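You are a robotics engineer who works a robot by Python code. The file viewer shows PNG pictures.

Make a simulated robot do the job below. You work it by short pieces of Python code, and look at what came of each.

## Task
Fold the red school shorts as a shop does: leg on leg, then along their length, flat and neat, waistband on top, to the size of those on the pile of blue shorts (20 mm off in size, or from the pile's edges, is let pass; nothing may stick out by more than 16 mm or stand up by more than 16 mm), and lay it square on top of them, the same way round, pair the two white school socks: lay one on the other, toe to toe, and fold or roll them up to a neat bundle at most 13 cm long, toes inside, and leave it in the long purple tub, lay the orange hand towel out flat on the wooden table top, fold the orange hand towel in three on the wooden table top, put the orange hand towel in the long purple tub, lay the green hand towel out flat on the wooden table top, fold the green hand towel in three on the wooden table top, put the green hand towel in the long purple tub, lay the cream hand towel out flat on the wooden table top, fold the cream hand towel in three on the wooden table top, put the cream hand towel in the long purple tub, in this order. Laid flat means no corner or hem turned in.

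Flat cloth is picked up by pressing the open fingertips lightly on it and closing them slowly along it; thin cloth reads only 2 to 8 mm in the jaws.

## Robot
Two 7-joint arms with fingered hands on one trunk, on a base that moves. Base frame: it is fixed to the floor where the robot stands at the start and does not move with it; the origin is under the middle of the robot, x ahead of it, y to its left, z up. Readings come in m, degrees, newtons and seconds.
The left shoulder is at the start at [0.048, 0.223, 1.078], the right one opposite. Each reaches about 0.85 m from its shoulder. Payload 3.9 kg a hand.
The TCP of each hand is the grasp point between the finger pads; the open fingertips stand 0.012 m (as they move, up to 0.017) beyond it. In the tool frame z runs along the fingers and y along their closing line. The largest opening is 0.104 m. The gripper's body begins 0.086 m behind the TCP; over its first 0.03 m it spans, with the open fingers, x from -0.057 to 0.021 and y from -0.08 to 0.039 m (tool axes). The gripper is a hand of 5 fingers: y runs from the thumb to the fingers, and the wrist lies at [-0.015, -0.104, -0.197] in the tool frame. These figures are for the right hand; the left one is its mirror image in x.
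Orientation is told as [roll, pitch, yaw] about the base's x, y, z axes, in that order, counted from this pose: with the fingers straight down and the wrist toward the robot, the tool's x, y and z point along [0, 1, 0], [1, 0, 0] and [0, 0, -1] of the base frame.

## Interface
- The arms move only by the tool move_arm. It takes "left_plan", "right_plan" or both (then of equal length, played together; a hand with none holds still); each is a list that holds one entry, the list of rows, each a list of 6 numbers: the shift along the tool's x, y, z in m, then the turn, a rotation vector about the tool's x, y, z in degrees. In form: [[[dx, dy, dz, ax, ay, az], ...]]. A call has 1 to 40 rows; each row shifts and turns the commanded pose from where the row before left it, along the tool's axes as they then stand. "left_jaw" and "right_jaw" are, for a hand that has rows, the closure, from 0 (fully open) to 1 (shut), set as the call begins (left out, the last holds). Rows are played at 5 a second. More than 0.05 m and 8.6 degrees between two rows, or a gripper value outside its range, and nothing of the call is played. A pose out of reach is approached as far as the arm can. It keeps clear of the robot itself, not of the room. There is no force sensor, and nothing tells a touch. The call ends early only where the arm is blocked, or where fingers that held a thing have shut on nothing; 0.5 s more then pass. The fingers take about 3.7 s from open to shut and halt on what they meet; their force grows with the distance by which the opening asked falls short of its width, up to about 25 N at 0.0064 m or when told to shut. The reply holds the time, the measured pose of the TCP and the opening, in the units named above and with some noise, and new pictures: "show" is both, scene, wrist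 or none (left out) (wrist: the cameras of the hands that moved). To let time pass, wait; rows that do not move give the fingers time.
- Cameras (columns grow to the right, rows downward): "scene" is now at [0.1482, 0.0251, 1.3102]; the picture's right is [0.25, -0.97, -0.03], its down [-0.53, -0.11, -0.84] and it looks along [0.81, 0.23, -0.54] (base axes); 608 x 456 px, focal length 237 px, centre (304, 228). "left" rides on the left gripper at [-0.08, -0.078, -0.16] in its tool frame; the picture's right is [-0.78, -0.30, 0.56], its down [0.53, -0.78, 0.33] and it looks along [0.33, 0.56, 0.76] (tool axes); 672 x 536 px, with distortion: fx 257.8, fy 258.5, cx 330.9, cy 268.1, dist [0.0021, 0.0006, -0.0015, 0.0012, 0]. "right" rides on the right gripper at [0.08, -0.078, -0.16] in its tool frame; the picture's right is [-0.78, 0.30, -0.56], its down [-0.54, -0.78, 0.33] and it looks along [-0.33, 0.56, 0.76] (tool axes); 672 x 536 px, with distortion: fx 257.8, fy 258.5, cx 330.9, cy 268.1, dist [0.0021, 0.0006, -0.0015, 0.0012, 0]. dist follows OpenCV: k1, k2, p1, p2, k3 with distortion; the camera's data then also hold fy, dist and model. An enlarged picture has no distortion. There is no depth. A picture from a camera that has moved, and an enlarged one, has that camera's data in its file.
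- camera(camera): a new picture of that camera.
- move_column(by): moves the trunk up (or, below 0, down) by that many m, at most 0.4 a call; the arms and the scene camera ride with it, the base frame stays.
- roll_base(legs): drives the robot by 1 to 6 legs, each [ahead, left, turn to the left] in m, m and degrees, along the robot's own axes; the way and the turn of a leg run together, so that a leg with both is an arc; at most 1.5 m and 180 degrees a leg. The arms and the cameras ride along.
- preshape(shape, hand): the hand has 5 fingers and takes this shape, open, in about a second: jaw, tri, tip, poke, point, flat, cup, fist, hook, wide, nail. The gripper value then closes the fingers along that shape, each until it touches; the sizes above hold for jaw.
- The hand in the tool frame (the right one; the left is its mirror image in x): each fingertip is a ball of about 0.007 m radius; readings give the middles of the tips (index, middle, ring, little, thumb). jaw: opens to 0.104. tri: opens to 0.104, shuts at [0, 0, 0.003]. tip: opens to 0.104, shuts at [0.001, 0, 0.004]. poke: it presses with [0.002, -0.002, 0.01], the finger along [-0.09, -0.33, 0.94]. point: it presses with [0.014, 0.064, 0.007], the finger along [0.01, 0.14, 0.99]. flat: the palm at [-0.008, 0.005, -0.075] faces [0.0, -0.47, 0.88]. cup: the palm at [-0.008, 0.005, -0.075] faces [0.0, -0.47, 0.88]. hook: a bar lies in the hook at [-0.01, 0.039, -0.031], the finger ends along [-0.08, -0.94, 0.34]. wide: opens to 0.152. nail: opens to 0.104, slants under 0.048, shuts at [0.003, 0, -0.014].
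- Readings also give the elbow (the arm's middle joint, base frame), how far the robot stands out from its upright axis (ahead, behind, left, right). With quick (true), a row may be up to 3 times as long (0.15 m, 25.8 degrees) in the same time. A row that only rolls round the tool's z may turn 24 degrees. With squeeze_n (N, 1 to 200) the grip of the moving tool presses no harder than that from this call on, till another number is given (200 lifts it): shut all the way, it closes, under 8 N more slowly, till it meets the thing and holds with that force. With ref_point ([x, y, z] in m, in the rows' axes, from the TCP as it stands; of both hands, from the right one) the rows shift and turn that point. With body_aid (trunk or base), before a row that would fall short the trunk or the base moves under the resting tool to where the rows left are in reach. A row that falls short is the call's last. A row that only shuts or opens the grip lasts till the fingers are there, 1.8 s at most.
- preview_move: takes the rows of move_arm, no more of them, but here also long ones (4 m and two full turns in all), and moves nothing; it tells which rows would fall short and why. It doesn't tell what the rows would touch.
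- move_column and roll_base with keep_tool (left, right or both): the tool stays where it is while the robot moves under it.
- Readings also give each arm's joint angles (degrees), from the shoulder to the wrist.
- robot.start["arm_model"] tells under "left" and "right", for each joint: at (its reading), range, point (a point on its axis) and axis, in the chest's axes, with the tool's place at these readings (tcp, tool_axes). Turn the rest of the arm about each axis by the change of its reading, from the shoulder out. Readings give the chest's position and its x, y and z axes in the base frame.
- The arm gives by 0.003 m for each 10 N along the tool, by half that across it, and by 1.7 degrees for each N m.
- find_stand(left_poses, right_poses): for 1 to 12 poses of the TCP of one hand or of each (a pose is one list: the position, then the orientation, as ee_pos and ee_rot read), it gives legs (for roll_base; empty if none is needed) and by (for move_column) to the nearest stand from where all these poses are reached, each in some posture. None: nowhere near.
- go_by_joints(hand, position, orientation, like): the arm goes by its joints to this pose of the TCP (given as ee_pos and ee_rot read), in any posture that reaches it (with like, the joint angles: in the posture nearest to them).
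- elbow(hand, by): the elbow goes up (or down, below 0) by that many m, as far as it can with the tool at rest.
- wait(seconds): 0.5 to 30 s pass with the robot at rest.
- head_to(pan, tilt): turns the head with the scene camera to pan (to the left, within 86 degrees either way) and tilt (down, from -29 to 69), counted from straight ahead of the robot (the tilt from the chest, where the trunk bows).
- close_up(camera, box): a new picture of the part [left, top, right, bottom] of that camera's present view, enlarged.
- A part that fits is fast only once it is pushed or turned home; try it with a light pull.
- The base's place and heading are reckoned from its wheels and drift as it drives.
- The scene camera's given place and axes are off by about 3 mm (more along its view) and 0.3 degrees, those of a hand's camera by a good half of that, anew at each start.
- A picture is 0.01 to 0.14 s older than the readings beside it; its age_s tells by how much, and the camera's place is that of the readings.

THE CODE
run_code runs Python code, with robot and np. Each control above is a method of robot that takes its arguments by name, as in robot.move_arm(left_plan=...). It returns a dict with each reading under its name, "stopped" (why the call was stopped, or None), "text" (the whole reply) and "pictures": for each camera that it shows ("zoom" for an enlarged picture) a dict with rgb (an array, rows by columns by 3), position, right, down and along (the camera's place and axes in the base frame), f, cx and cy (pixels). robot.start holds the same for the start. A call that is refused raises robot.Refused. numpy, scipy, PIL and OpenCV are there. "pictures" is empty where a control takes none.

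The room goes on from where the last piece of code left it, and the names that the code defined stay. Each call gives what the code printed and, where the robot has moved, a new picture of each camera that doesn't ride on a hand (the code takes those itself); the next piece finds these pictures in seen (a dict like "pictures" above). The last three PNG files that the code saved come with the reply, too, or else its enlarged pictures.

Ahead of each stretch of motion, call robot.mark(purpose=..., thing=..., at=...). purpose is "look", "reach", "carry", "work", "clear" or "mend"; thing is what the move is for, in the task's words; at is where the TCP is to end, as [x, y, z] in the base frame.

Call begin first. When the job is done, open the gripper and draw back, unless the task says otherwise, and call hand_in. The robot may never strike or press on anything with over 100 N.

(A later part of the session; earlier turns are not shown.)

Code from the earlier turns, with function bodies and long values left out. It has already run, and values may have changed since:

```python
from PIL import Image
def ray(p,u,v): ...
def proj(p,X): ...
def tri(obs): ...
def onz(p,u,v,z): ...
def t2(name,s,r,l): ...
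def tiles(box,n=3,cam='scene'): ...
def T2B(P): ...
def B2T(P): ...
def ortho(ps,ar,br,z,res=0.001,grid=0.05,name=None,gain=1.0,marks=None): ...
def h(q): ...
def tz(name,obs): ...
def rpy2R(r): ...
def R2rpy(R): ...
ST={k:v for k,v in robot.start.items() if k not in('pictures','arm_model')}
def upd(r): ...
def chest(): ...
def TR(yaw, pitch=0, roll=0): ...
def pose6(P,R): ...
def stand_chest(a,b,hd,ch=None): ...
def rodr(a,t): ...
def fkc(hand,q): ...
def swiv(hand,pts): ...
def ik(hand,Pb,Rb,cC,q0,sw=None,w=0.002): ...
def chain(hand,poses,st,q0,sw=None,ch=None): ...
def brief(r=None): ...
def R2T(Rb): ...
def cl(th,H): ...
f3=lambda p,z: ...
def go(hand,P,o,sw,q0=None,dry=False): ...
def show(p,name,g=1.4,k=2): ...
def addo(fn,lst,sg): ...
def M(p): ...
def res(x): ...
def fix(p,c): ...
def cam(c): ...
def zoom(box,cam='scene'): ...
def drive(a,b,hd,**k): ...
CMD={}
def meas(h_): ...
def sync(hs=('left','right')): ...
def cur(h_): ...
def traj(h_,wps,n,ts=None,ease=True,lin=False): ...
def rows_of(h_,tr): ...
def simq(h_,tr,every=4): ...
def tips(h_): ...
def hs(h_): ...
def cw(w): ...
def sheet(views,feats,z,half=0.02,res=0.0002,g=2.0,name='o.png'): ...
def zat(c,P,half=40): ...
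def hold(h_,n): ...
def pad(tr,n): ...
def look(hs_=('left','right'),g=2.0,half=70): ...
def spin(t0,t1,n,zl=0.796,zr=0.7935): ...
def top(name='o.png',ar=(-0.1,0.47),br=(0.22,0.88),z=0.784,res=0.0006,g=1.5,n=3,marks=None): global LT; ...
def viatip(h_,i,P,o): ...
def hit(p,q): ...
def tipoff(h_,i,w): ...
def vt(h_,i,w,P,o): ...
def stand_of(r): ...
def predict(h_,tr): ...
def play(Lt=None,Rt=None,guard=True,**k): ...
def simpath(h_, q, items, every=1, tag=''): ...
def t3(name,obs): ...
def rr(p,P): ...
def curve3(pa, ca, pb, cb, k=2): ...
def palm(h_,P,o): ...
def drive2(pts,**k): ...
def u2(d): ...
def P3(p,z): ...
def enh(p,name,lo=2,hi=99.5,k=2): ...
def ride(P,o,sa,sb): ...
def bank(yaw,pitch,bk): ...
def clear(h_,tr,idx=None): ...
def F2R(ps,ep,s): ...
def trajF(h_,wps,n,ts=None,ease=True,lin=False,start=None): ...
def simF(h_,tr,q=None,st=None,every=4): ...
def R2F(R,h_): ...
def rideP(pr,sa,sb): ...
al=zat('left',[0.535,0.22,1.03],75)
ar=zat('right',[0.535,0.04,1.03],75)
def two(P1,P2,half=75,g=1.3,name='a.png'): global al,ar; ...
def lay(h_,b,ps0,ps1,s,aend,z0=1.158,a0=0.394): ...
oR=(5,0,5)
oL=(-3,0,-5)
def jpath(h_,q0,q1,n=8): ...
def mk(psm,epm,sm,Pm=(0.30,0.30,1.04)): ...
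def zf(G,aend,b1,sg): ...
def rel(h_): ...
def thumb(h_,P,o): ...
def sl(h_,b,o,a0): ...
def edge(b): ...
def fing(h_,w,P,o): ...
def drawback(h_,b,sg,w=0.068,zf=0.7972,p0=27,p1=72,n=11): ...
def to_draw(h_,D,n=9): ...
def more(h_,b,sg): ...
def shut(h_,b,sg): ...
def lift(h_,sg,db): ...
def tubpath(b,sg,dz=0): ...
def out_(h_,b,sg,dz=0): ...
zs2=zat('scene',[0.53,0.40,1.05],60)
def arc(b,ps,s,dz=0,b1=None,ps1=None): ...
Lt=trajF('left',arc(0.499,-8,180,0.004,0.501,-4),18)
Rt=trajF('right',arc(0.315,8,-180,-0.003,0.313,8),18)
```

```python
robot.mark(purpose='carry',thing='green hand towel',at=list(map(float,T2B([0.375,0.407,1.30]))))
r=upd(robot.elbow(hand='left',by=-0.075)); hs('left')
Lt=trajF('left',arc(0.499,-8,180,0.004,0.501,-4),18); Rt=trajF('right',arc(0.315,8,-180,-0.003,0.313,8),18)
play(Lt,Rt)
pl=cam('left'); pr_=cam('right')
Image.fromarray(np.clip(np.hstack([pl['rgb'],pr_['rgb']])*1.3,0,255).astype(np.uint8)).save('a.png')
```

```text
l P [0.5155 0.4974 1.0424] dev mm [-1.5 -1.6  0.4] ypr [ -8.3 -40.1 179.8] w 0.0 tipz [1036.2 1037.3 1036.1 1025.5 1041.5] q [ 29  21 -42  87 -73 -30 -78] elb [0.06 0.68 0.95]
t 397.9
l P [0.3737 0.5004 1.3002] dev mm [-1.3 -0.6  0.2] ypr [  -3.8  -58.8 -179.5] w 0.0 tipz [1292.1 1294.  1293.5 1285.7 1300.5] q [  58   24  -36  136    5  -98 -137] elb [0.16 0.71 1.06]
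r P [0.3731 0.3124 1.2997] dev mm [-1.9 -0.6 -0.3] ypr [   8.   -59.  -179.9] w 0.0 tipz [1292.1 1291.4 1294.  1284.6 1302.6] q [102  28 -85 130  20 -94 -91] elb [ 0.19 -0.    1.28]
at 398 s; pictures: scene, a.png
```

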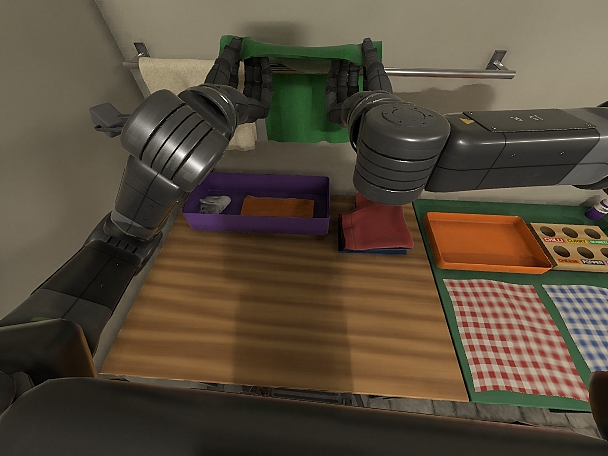

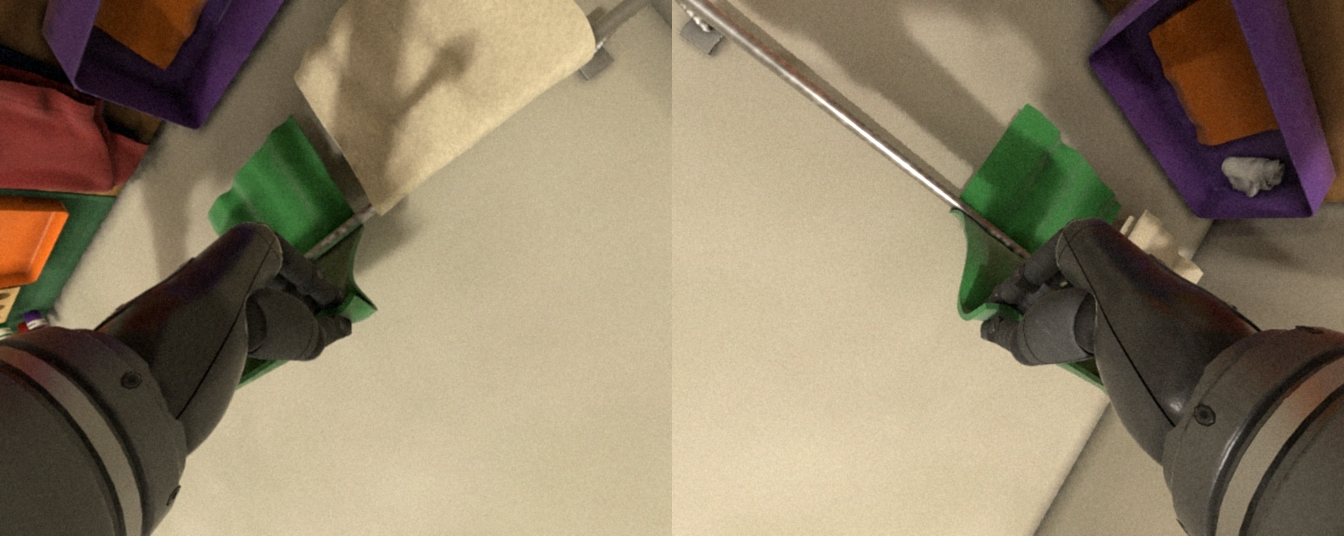

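```python
robot.mark(purpose='carry',thing='green hand towel',at=list(map(float,T2B([0.155,0.367,1.30]))))
r=drive(-0.335,0.32,0); sync()
pl=cam('left'); pr_=cam('right')
Image.fromarray(np.clip(np.hstack([pl['rgb'],pr_['rgb']])*1.3,0,255).astype(np.uint8)).save('a.png')
```

```text
leg [-0.2201 -0.0419] 0.1999999999999993
stopped: None t 400.1
l P [0.1559 0.4607 1.3009] ypr [  -3.6  -59.  -179.5] w 0.0 q [  58   24  -36  137    5  -98 -137] elb [-0.053  0.665  1.065]
r P [0.1561 0.2725 1.3007] ypr [   8.3  -58.9 -179.9] w 0.0 q [102  28 -85 130  20 -94 -91] elb [-0.023 -0.044  1.276]
base [-0.3299  0.3146] 0.4 chest [-0.3553  0.3163  1.2149] pitch 0.9 out [0.5, 0.35, 0.42, 0.42] [-0.329, 0.062]
at 400 s; pictures: scene, a.png
```

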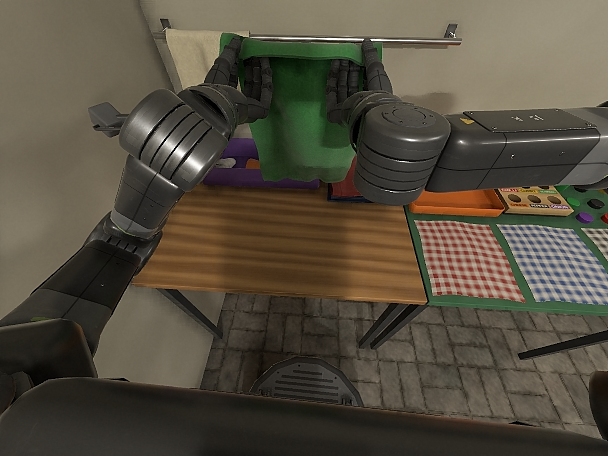

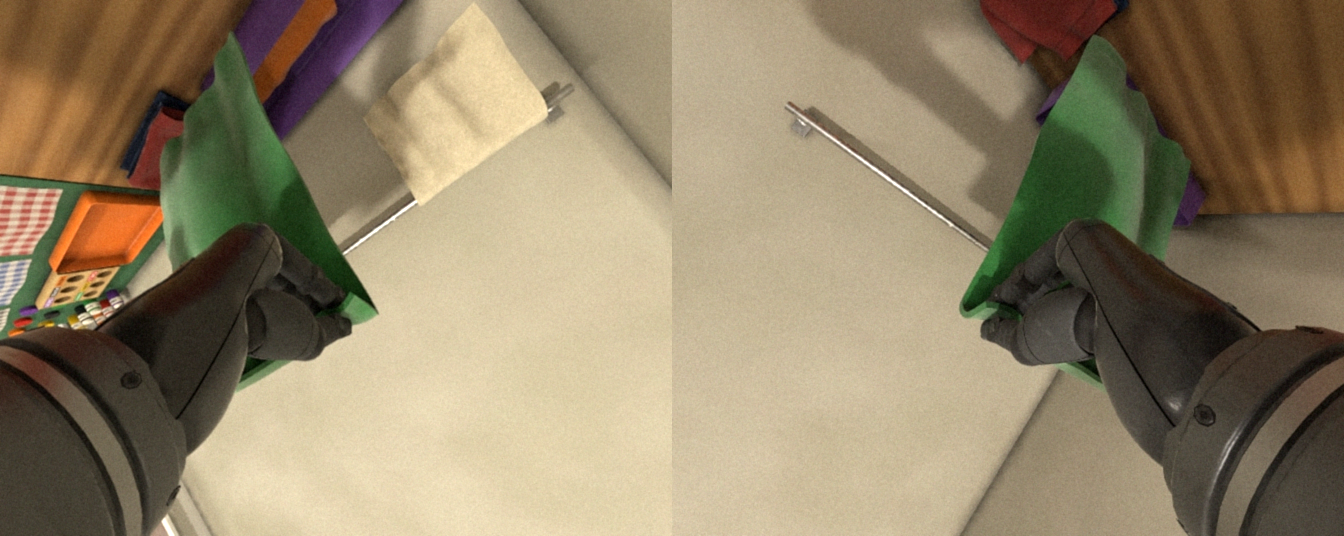

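```python
ze=zat('scene',[0.0,0.43,0.78],60); show(ze,'s.png',1.2,2)
def edge_fit(p,bs=(0.30,0.36,0.42,0.48,0.54),z=0.78):
    out=[]
    im=p['rgb'].astype(float)
    from scipy.ndimage import map_coordinates
    for b in bs:
        aa=np.arange(-0.04,0.03,0.0004); v=0
        for db in np.linspace(-0.01,0.01,9):
            uv=proj(p,T2B(np.array([[a,b+db,z] for a in aa])))
            v=v+map_coordinates(im[...,0]-im[...,2],[uv[:,1],uv[:,0]],order=1)
        g=np.convolve(np.gradient(v),np.ones(5)/5,'same'); i=np.argmax(g[5:-5])+5; out.append((b,round(aa[i],4),round(edge(b),4)))
    return out
print(edge_fit(ze))
```

```text
[(0.3, np.float64(-0.0108), -0.0049), (0.36, np.float64(-0.0128), -0.0066), (0.42, np.float64(-0.0148), -0.0084), (0.48, np.float64(-0.0164), -0.0101), (0.54, np.float64(-0.0184), -0.0118)]
at 403 s; pictures: s.png
```

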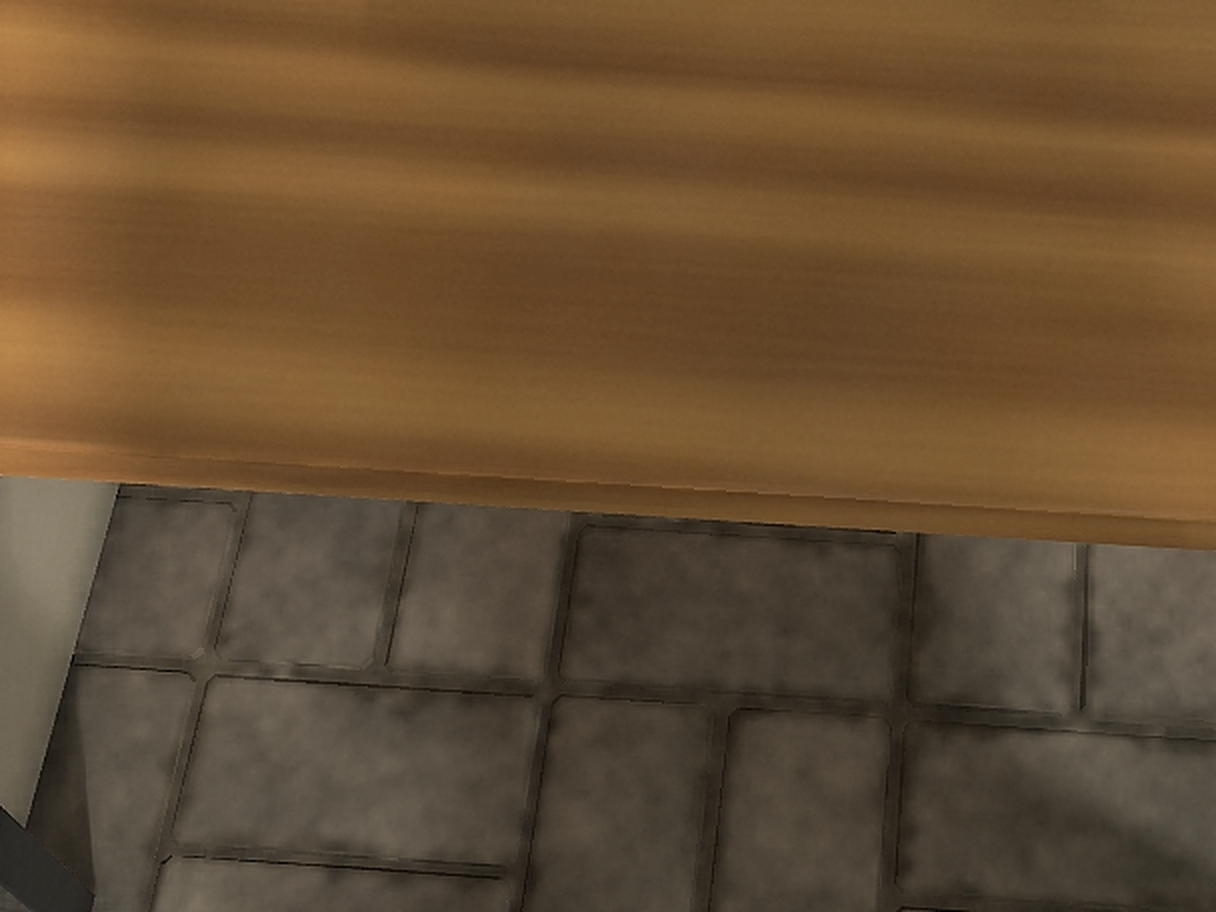

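```python
for uv in [(200,457),(700,487),(1100,514)]:
    P=B2T(onz(ze,uv[0]/2,uv[1]/2,0.78)); print(P,edge(P[1]))
zt=zat('scene',[0.40,0.50,0.82],75); show(zt,'s.png',1.4,2)
pl=cam('left'); pr_=cam('right')
Image.fromarray(np.clip(np.hstack([pl['rgb'],pr_['rgb']])*1.3,0,255).astype(np.uint8)).save('a.png')
```

```text
[-0.0098  0.5432  0.78  ] -0.01192381736985578
[-0.0053  0.403   0.78  ] -0.00785981692360215
[-0.0026  0.2924  0.78  ] -0.004651863915789702
at 407 s; pictures: s.png, a.png
```

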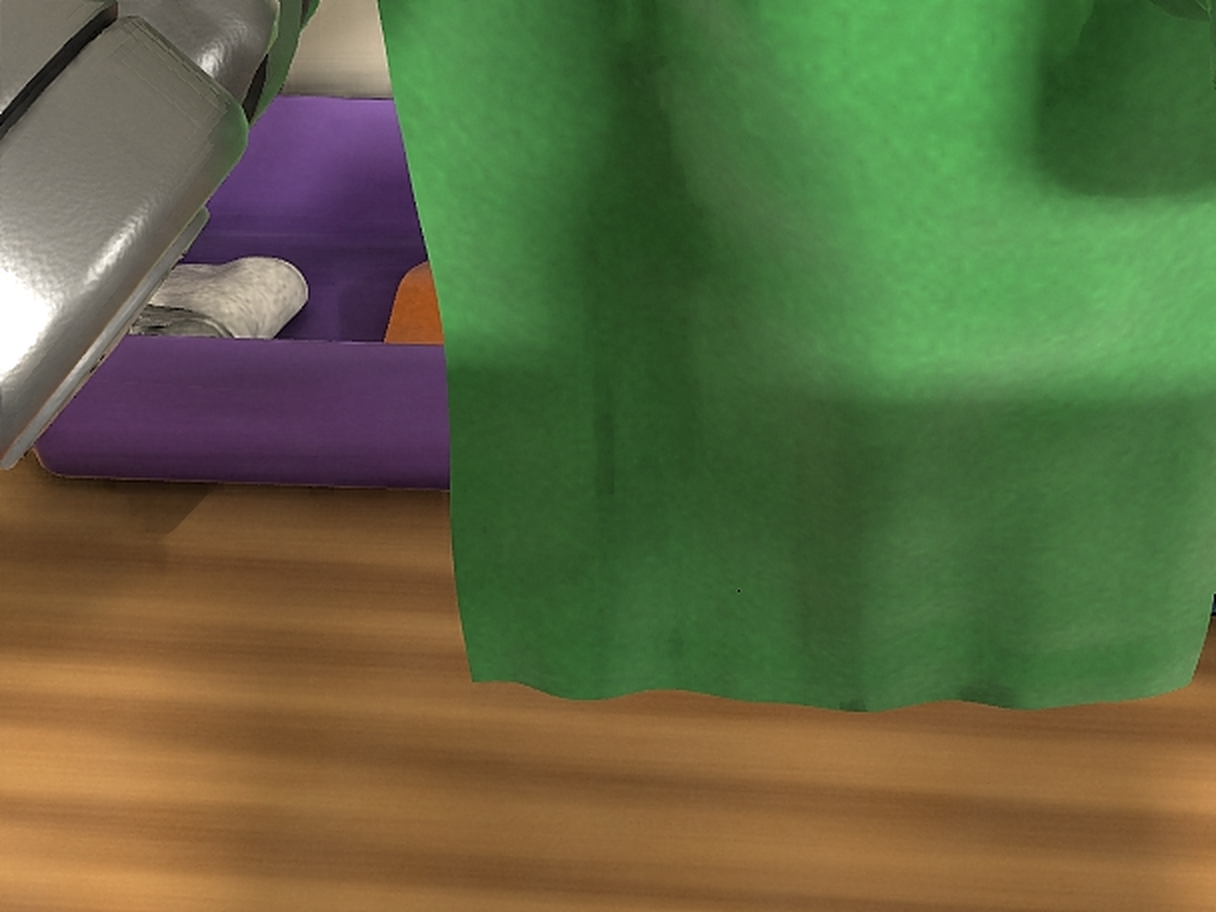

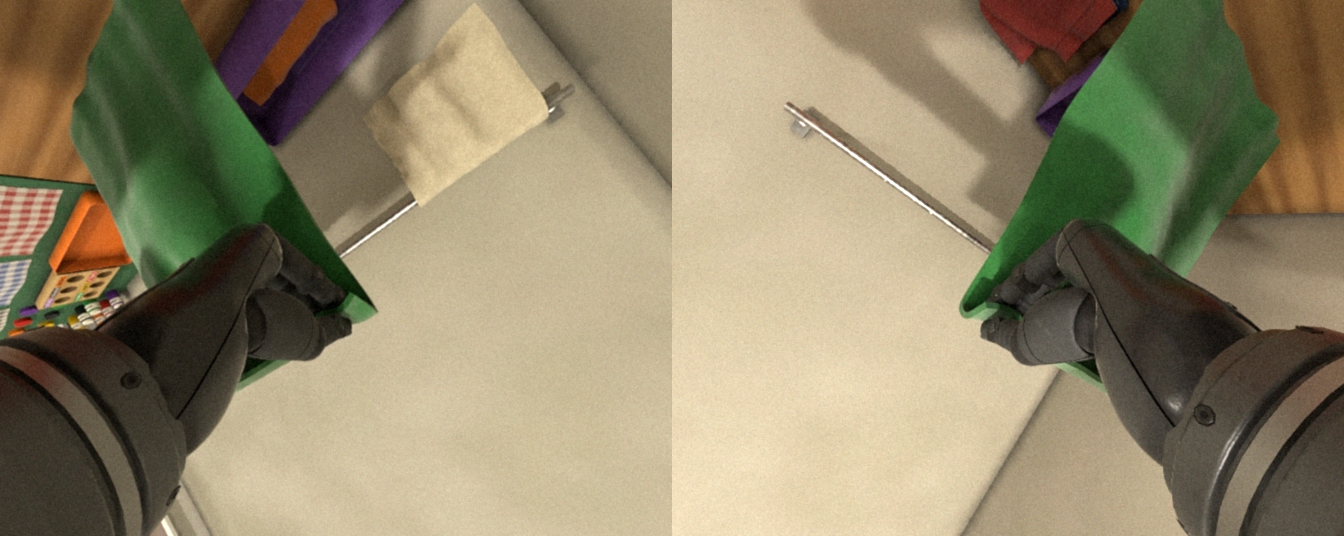

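```python
def edge(b): return -0.0064-0.029*(b-0.432)
print(tz('BL',[(zt,(472,682)),(pr_,(2*606,2*143))]),tz('BR',[(zt,(1193,685)),(pl,(2*73,2*132))]))
robot.mark(purpose='work',thing='green hand towel',at=list(map(float,T2B([0.02,0.427,0.808]))))
Lt=trajF('left',[((0.385,0.521,1.225),(-2,-20,180))],16); Rt=trajF('right',[((0.39,0.333,1.225),(9,-20,-180))],16)
play(Lt,Rt)
zt=zat('scene',[0.40,0.43,0.82],55); show(zt,'s.png',1.5,2)
pl=cam('left'); pr_=cam('right')
Image.fromarray(np.clip(np.hstack([pl['rgb'],pr_['rgb']])*1.3,0,255).astype(np.uint8)).save('a.png')
```

```text
BL [0.1715 0.4966 0.9257] [0.0041, 0.0041]
BR [0.204  0.2449 0.9066] [0.0015, 0.0015]
[0.1715 0.4966 0.9257] [0.204  0.2449 0.9066]
t 411.1
l P [0.3865 0.5215 1.2242] dev mm [ 1.5  0.5 -0.8] ypr [ -2.8 -72.8 179.2] w 0.0 tipz [1215.6 1217.2 1217.5 1212.6 1224.2] q [  64   23  -35   87   17  -67 -148] elb [-0.04  0.66  1.09]
r P [0.3913 0.3338 1.2239] dev mm [ 1.3  0.8 -1.1] ypr [  9.  -73.1 180. ] w 0.0 tipz [1214.8 1213.9 1218.4 1211.3 1225.9] q [  96   10  -88   72   31  -58 -109] elb [0.01 0.06 1.24]
at 412 s; pictures: scene, s.png, a.png
```

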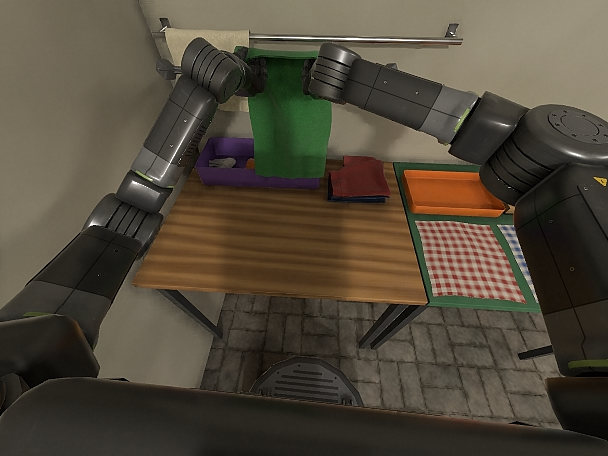

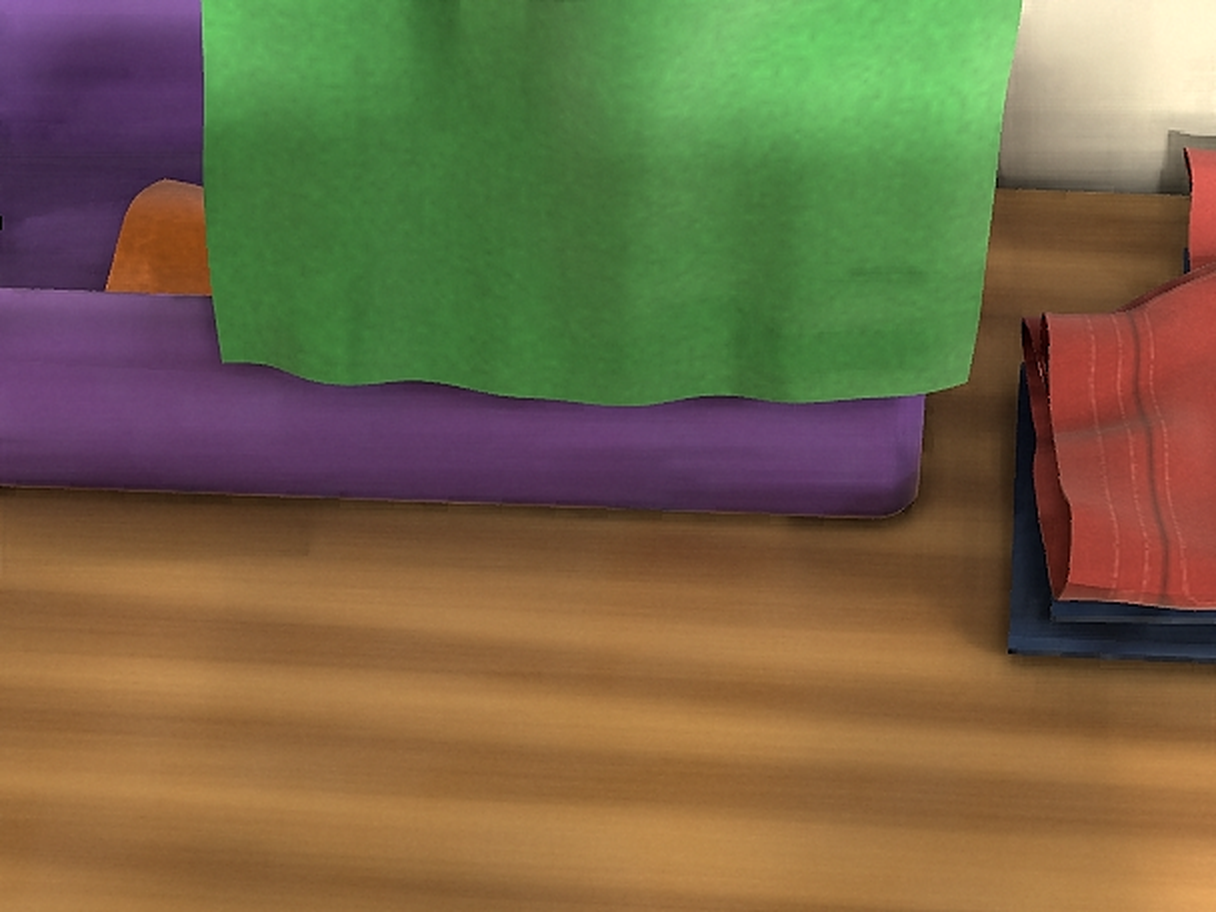

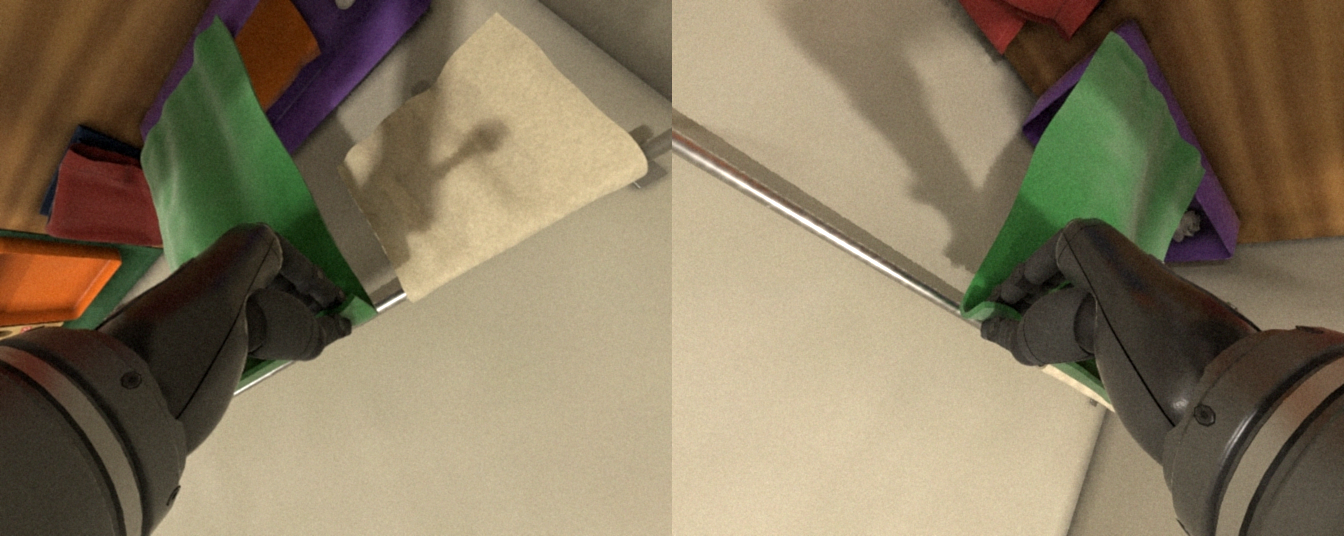

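```python
zt=zat('scene',[0.40,0.43,0.82],55); show(zt,'s.png',1.5,2)
two([0.41,0.545,0.84],[0.415,0.305,0.84],60,1.6)
for uv in [(200,492),(500,504),(850,517)]: print('tub foot',B2T(onz(zt,uv[0]/2,uv[1]/2,0.781)))
```

```text
tub foot [0.4112 0.58   0.781 ]
tub foot [0.4153 0.4732 0.781 ]
tub foot [0.4205 0.3495 0.781 ]
at 412 s; pictures: s.png, a.png
```

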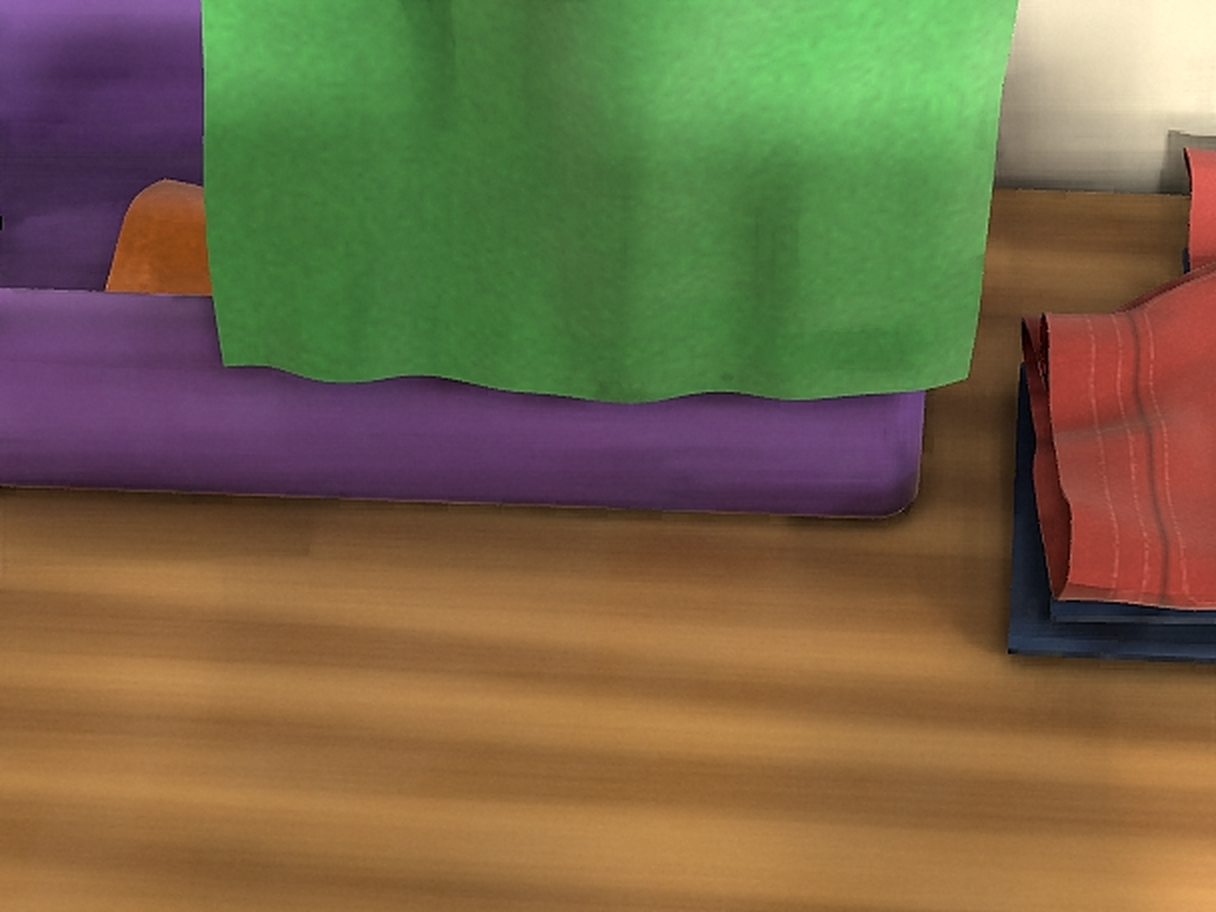

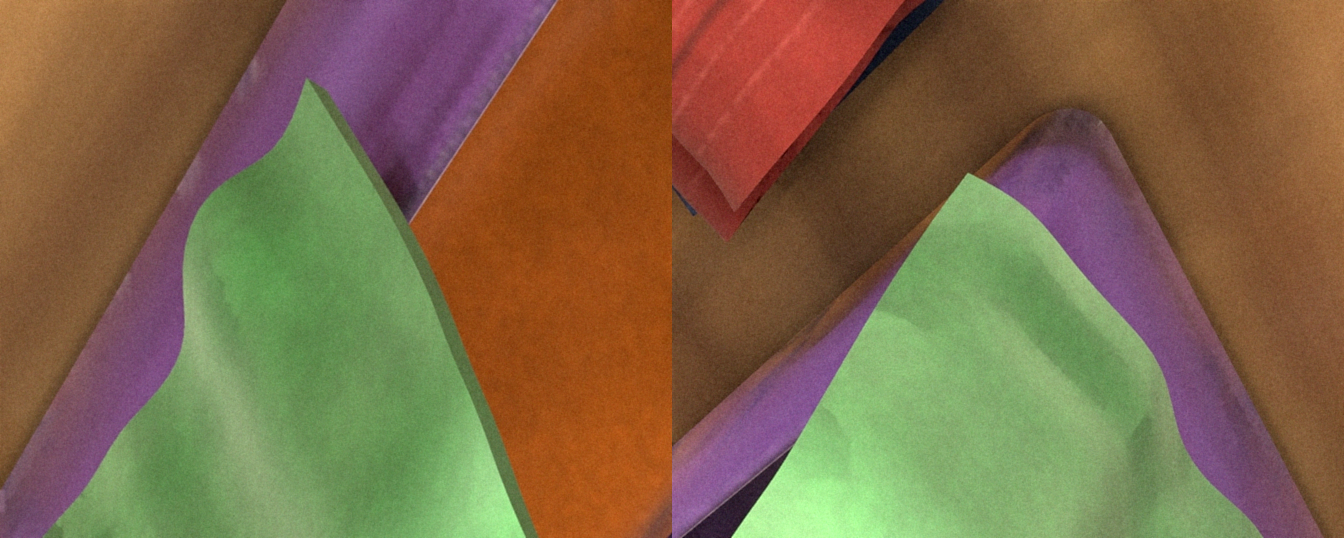

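```python
BL=tz('BL',[(zt,(224,366)),(al,(2*307,2*79))]); BR=tz('BR',[(zt,(969,378)),(ar,(2*296,2*173))])
for uv in [(340,382),(430,376),(630,402),(730,393),(800,400)]: print(uv,B2T(onz(zt,uv[0]/2,uv[1]/2,0.832)))
```

```text
BL [0.3891 0.5542 0.859 ] [0.0001, 0.0001]
BR [0.4278 0.3119 0.8408] [0.0004, 0.0004]
(340, 382) [0.4157 0.5241 0.832 ]
(430, 376) [0.4216 0.4943 0.832 ]
(630, 402) [0.415 0.425 0.832]
(730, 393) [0.4228 0.392  0.832 ]
(800, 400) [0.4215 0.3681 0.832 ]
at 412 s; pictures: none, as the robot has not moved
```

```python
def lay2(b,ps0,ps1,s,aend,z0,a0):
    wp=[((a0,b,z0),(ps0,-24,s))]; H=z0-0.808; dE=(a0-aend)-H
    for f,ep,d in ((0.12,-27,0.002),(0.35,-34,0.020),(0.6,-42,0.032),(0.82,-49,0.034)):
        wp.append(((a0-H*f-d,b,z0-H*f),(ps0+(ps1-ps0)*min(1,f/0.6),ep,s)))
    wp.append(((aend,b,0.810),(ps1,-53,s))); print('dE',round(dE,3))
    return wp
Lt=trajF('left',lay2(0.521,-2,5,180,0.019,1.150,0.388),36); Rt=trajF('right',lay2(0.333,9,9,-180,0.029,1.156,0.395),36)
play(Lt,Rt)
o=top('o.png',(-0.06,0.46),(0.24,0.62),0.784,0.0005,1.5)
two([0.02,0.521,0.80],[0.03,0.333,0.80],110,1.6)
```

```text
dE 0.027
dE 0.018
t 420.3
l P [0.0204 0.5206 0.8095] dev mm [ 1.4 -0.4 -0.5] ypr [-174.6  -74.2    0.6] w 0.0 tipz [798.  800.6 802.2 804.6 807.6] q [  -1   40  -46  129   -8  -78 -116] elb [-0.31  0.74  0.95]
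r P [0.0291 0.3335 0.8098] dev mm [ 0.1  0.5 -0.2] ypr [-171.6  -73.8   -0.6] w 0.0 tipz [796.4 796.1 804.6 804.4 809.2] q [  58   13 -111  112   13  -88  -75] elb [-0.05  0.04  1.03]
at 420 s; pictures: scene, o.png, a.png
```

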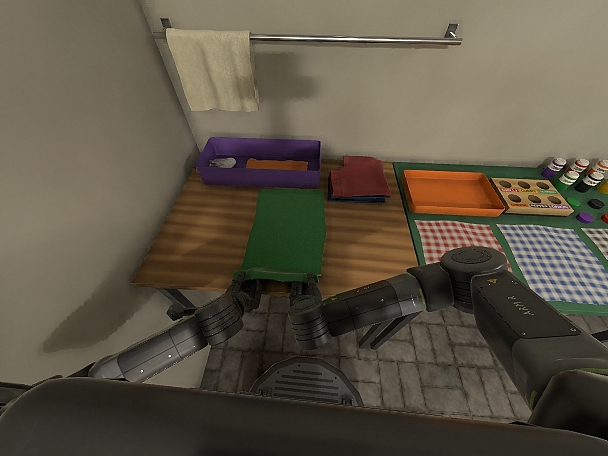

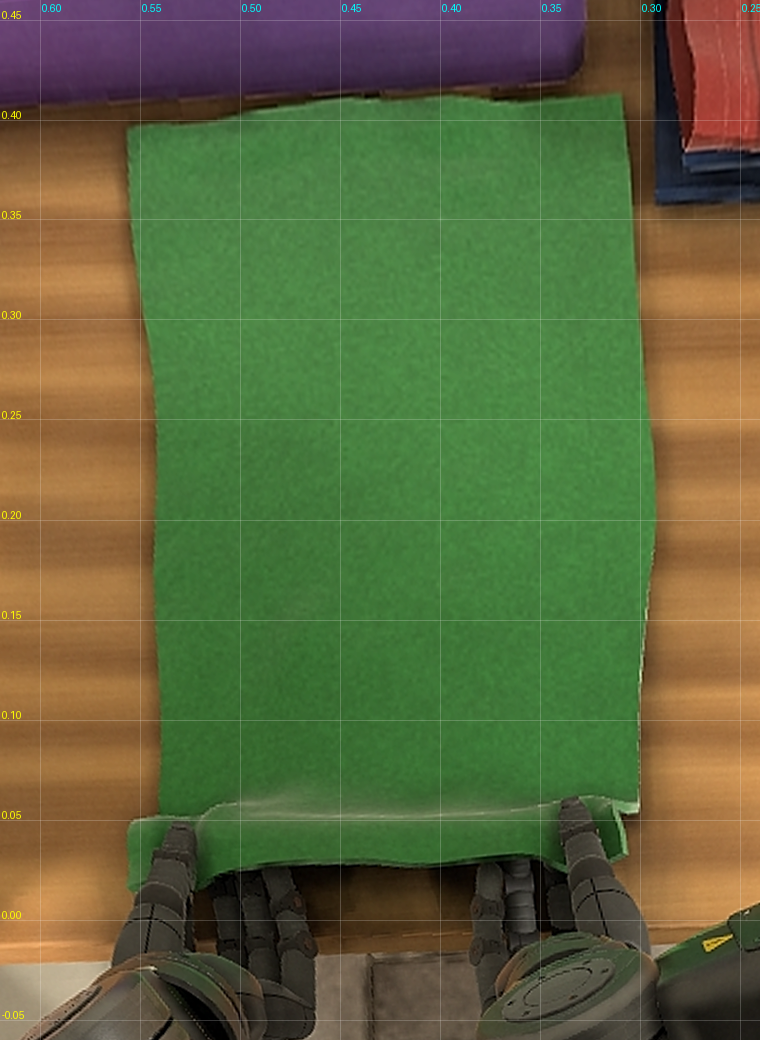

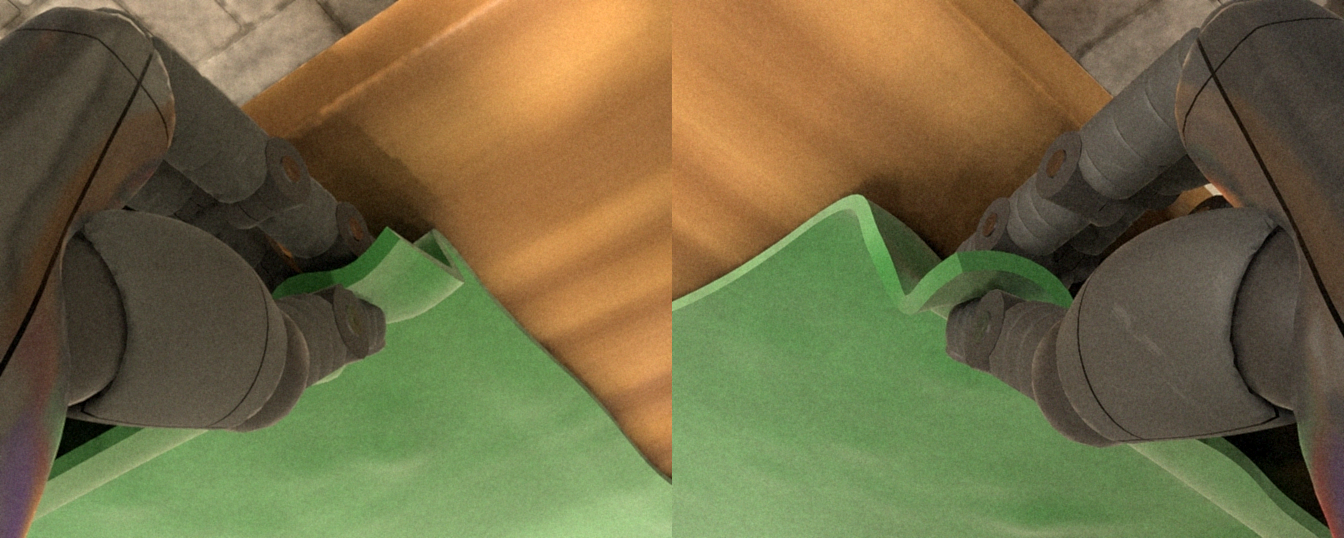

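```python
zn=zat('scene',[0.03,0.427,0.80],60); show(zn,'s.png',1.6,2)
print(B2T(zn['position']))
```

```text
[-0.2589  0.3222  1.4194]
at 420 s; pictures: s.png
```

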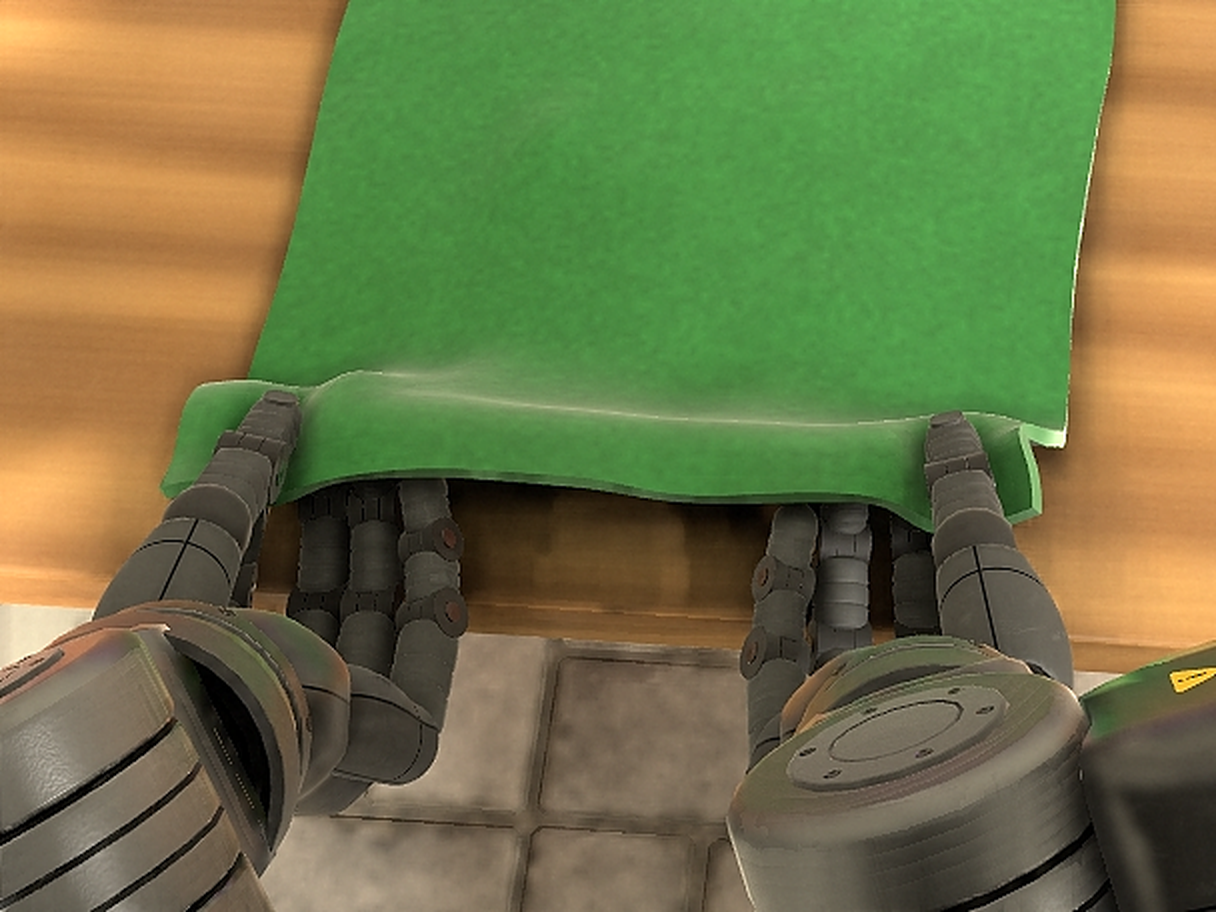

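```python
A=tz('R hem',[(zn,(1040,512)),(ar,(2*288,2*262))]); B_=tz('R top',[(zn,(1022,432)),(ar,(2*233,2*310))]); C=tz('R foot',[(zn,(1064,442)),(ar,(2*186,2*200))])
print(np.linalg.norm(A-B_),np.linalg.norm(B_-C), 'len',0.412-C[0]+np.linalg.norm(A-B_)+np.linalg.norm(B_-C))
A=tz('L hem',[(zn,(162,490)),(al,(2*392,2*230))]); B_=tz('L top',[(zn,(198,387)),(al,(2*464,2*281))]); C=B2T(onz(al,436,231,0.784)); print(C)
print(np.linalg.norm(A-B_),np.linalg.norm(B_-C), 'len',0.397-C[0]+np.linalg.norm(A-B_)+np.linalg.norm(B_-C))
```

```text
R hem [0.0147 0.3072 0.824 ] [0.0004, 0.0004]
R top [0.0386 0.3131 0.8223] [0.0007, 0.0007]
R foot [0.0534 0.3    0.7894] [0.0014, 0.0014]
0.0246100442898233 0.03835250782166843 len 0.421571017159605
L hem [0.0029 0.5447 0.8137] [0.0, 0.0]
L top [0.0378 0.5462 0.8072] [0.0008, 0.0008]
[0.0438 0.5422 0.784 ]
0.03561345008328395 0.024317635939484557 len 0.41316670349177886
at 420 s; pictures: none, as the robot has not moved
```

```python
robot.mark(purpose='clear',thing='green hand towel',at=list(map(float,T2B([-0.03,0.427,0.83]))))
def rel(h_):
    P=cur(h_)[0]
    return trajF(h_,[(P+[0,0,0.004],None),(P+[-0.02,0,0.005],None),(P+[-0.05,0,0.012],None)],10,ts=[.35,.65,1],ease=False)
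play(rel('left'),rel('right'),lj=cw(0.02),rj=cw(0.02))
o=top('o.png',(-0.06,0.46),(0.24,0.62),0.784,0.0005,1.5)
two([0.01,0.521,0.79],[0.02,0.333,0.79],110,1.6)
```

```text
t 422.8
l P [-0.0301  0.5211  0.8219] dev mm [ 0.9  0.1 -0.1] ypr [-174.5  -74.3    0.8] w 0.0214 tipz [797.6 797.7 798.7 799.7 831.3] q [  -8   43  -48  136  -14  -80 -113] elb [-0.34  0.75  0.97]
r P [-0.0207  0.3337  0.8219] dev mm [ 0.3  0.7 -0.1] ypr [-171.4  -73.8   -0.5] w 0.0219 tipz [797.1 795.9 799.3 800.2 831.9] q [  55   11 -113  119   10  -97  -72] elb [-0.06  0.05  1.02]
at 423 s; pictures: scene, o.png, a.png
```

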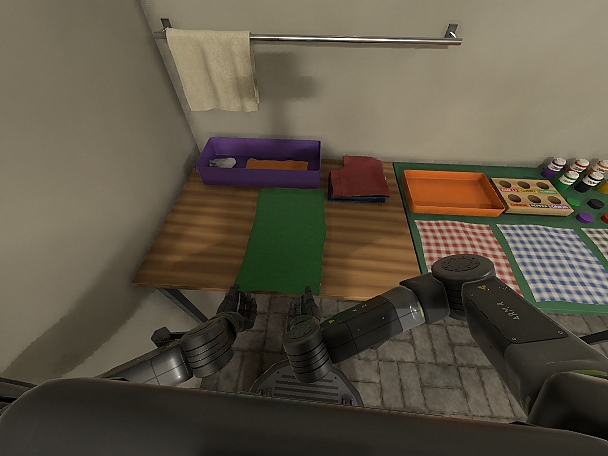

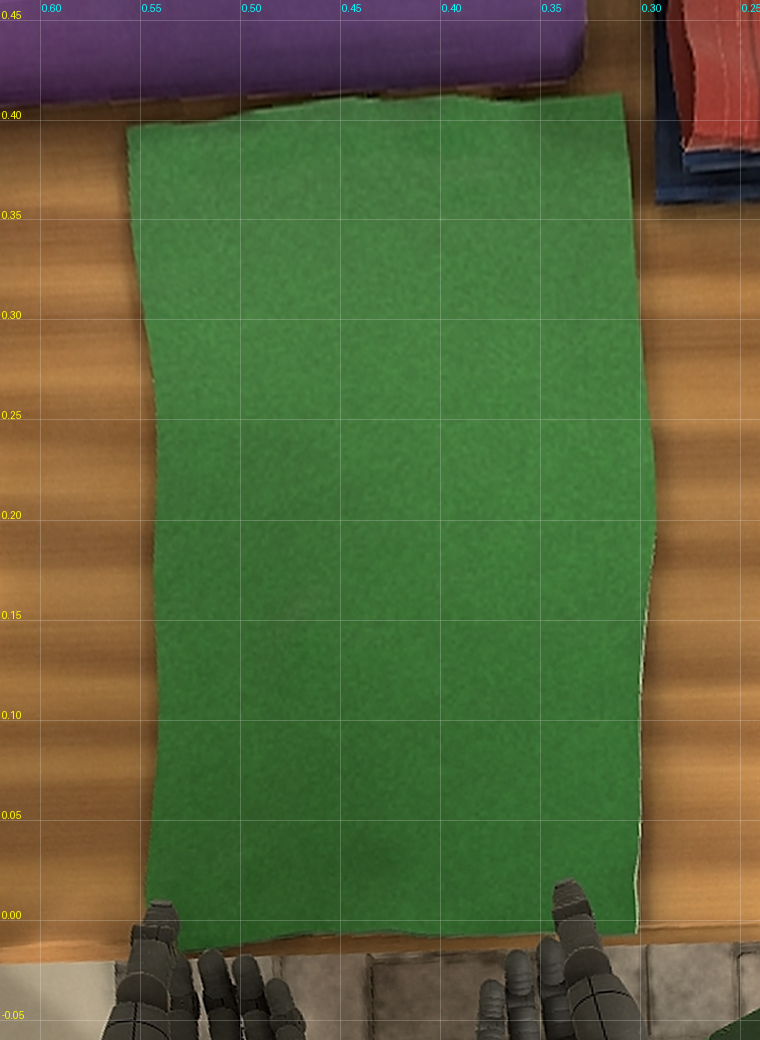

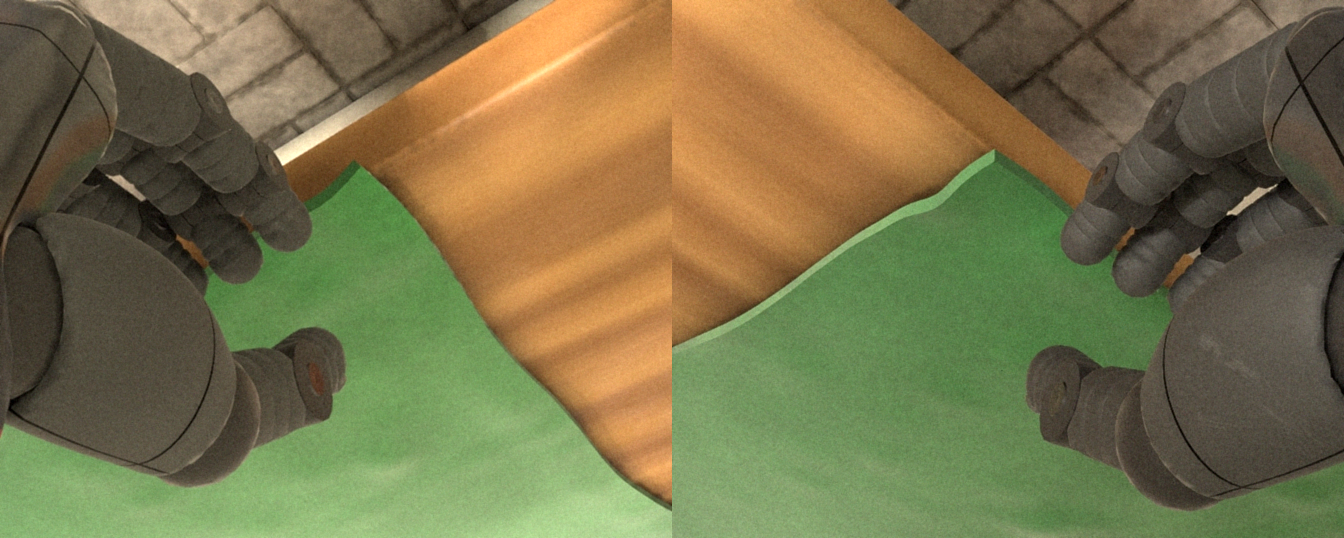

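```python
print(oL,oR,R2F(TR(*oL),'left'),R2F(TR(*oR),'right'))
def topinch(G,o,h_):
    P=cur(h_)[0]; F0=R2F(CMD[h_][1],h_); F1=R2F(TR(*o),h_); sg=np.sign(F0[2])
    return [((P[0]+0.03,P[1],0.86),(F0[0],-50,F0[2]-sg*8)),((0.12,(P[1]+G[1])/2,0.885),((F0[0]+F1[0])/2,-48,sg*115)),((0.22,G[1],0.88),(F1[0],-50,sg*35)),((G[0],G[1],0.825),TR(*o))]
GL=(0.264,0.519); GR=(0.274,0.321)
Lt=trajF('left',topinch(GL,oL,'left'),30); Rt=trajF('right',topinch(GR,oR,'right'),30)
simF('left',Lt,every=3); simF('right',Rt,every=3)
```

```text
(-3, 0, -5) (5, 0, 5) [ -9.5975 -52.7116  -8.2714] [ 11.5975 -52.7116   8.2714]
l 2 [-0.01   0.521  0.853] [  5. -51. 175.] q [  -5   41  -45  139  -12  -84 -112] e 0.000 0.0 elb [-0.33  0.74  0.96] wr [-0.17  0.49  1.  ] cam [-0.16  0.58  0.96] sw 41
l 5 [0.024 0.521 0.869] [  4. -49. 163.] q [  -1   36  -40  137   -8  -86 -108] e 0.000 0.0 elb [-0.31  0.72  0.94] wr [-0.14  0.48  1.02] cam [-0.14  0.58  0.96] sw 38
l 8 [0.071 0.521 0.88 ] [  1. -48. 142.] q [  4  27 -32 131  -3 -85 -99] e 0.000 0.0 elb [-0.29  0.68  0.92] wr [-0.09  0.48  1.03] cam [-0.1   0.56  0.96] sw 32
l 11 [0.119 0.52  0.885] [ -2. -48. 116.] q [  9  18 -23 123   2 -85 -89] e 0.000 0.0 elb [-0.26  0.63  0.91] wr [-0.03  0.49  1.05] cam [-0.06  0.53  0.96] sw 23
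l 14 [0.156 0.52  0.885] [ -5. -48.  90.] q [ 14   9 -15 115   4 -84 -77] e 0.000 0.0 elb [-0.23  0.59  0.9 ] wr [0.02 0.5  1.06] cam [-0.02  0.5   0.96] sw 13
l 17 [0.187 0.519 0.883] [ -8. -49.  65.] q [ 19   1  -6 107   4 -84 -65] e 0.000 0.0 elb [-0.19  0.54  0.91] wr [0.06 0.51 1.07] cam [0.02 0.48 0.98] sw 4
l 20 [0.214 0.519 0.881] [-10. -50.  41.] q [ 25  -5   2  99   2 -84 -51] e 0.000 0.0 elb [-0.17  0.51  0.92] wr [0.1  0.53 1.07] cam [0.07 0.46 1.  ] sw -5
l 23 [0.236 0.519 0.869] [-10. -51.  20.] q [ 30  -9   9  91  -1 -81 -38] e 0.000 0.0 elb [-0.14  0.49  0.94] wr [0.13 0.54 1.06] cam [0.12 0.45 1.01] sw -13
l 26 [0.253 0.519 0.845] [-10. -52.   3.] q [ 32 -11  15  83  -3 -76 -27] e 0.000 0.0 elb [-0.13  0.48  0.95] wr [0.15 0.55 1.04] cam [0.16 0.45 1.  ] sw -18
l 29 [0.264 0.519 0.825] [-10. -53.  -8.] q [ 34 -12  20  77  -5 -72 -19] e 0.000 0.0 elb [-0.12  0.48  0.96] wr [0.16 0.56 1.02] cam [0.18 0.46 0.99] sw -22
r 2 [0.    0.333 0.853] [   9.  -51. -175.] q [  57   12 -109  121   11  -99  -70] e 0.000 0.0 elb [-0.05  0.05  1.03] wr [-0.17  0.33  1.  ] cam [-0.13  0.24  0.96] sw 72
r 5 [0.033 0.333 0.869] [   9.  -49. -163.] q [  57   13 -102  119   11  -97  -65] e 0.000 0.0 elb [-0.05  0.04  1.03] wr [-0.14  0.33  1.02] cam [-0.11  0.24  0.96] sw 71
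r 8 [0.076 0.33  0.88 ] [  10.  -48. -142.] q [ 54  14 -92 114  12 -93 -55] e 0.000 0.0 elb [-0.06  0.04  1.02] wr [-0.09  0.34  1.03] cam [-0.09  0.26  0.96] sw 66
r 11 [0.119 0.327 0.885] [  10.  -48. -115.] q [ 51  13 -81 107  12 -88 -41] e 0.000 0.0 elb [-0.06  0.04  1.01] wr [-0.03  0.34  1.05] cam [-0.06  0.29  0.96] sw 60
r 14 [0.155 0.325 0.885] [ 11. -48. -90.] q [ 48  11 -70 100  12 -85 -28] e 0.000 0.0 elb [-0.07  0.05  1.  ] wr [0.02 0.33 1.06] cam [-0.02  0.33  0.96] sw 52
r 17 [0.185 0.322 0.883] [ 11. -49. -64.] q [ 46   8 -60  93  12 -82 -14] e 0.000 0.0 elb [-0.08  0.06  0.99] wr [0.06 0.32 1.07] cam [0.02 0.36 0.98] sw 44
r 20 [0.213 0.321 0.881] [ 12. -50. -40.] q [ 44   5 -50  86  11 -79   0] e 0.000 0.0 elb [-0.08  0.08  0.98] wr [0.1  0.31 1.07] cam [0.07 0.38 1.  ] sw 37
r 23 [0.239 0.321 0.869] [ 12. -51. -20.] q [ 43   1 -43  78   9 -75  12] e 0.000 0.0 elb [-0.08  0.1   0.98] wr [0.13 0.3  1.06] cam [0.12 0.38 1.01] sw 30
r 26 [0.26  0.321 0.845] [ 12. -52.  -3.] q [ 43  -1 -37  70   7 -70  23] e 0.000 0.0 elb [-0.09  0.12  0.98] wr [0.16 0.29 1.04] cam [0.16 0.38 1.  ] sw 24
r 29 [0.274 0.321 0.825] [ 12. -53.   8.] q [ 43  -4 -33  63   6 -66  30] e 0.000 0.0 elb [-0.09  0.13  0.98] wr [0.17 0.28 1.02] cam [0.19 0.38 0.99] sw 21
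at 423 s; pictures: none, as the robot has not moved
```

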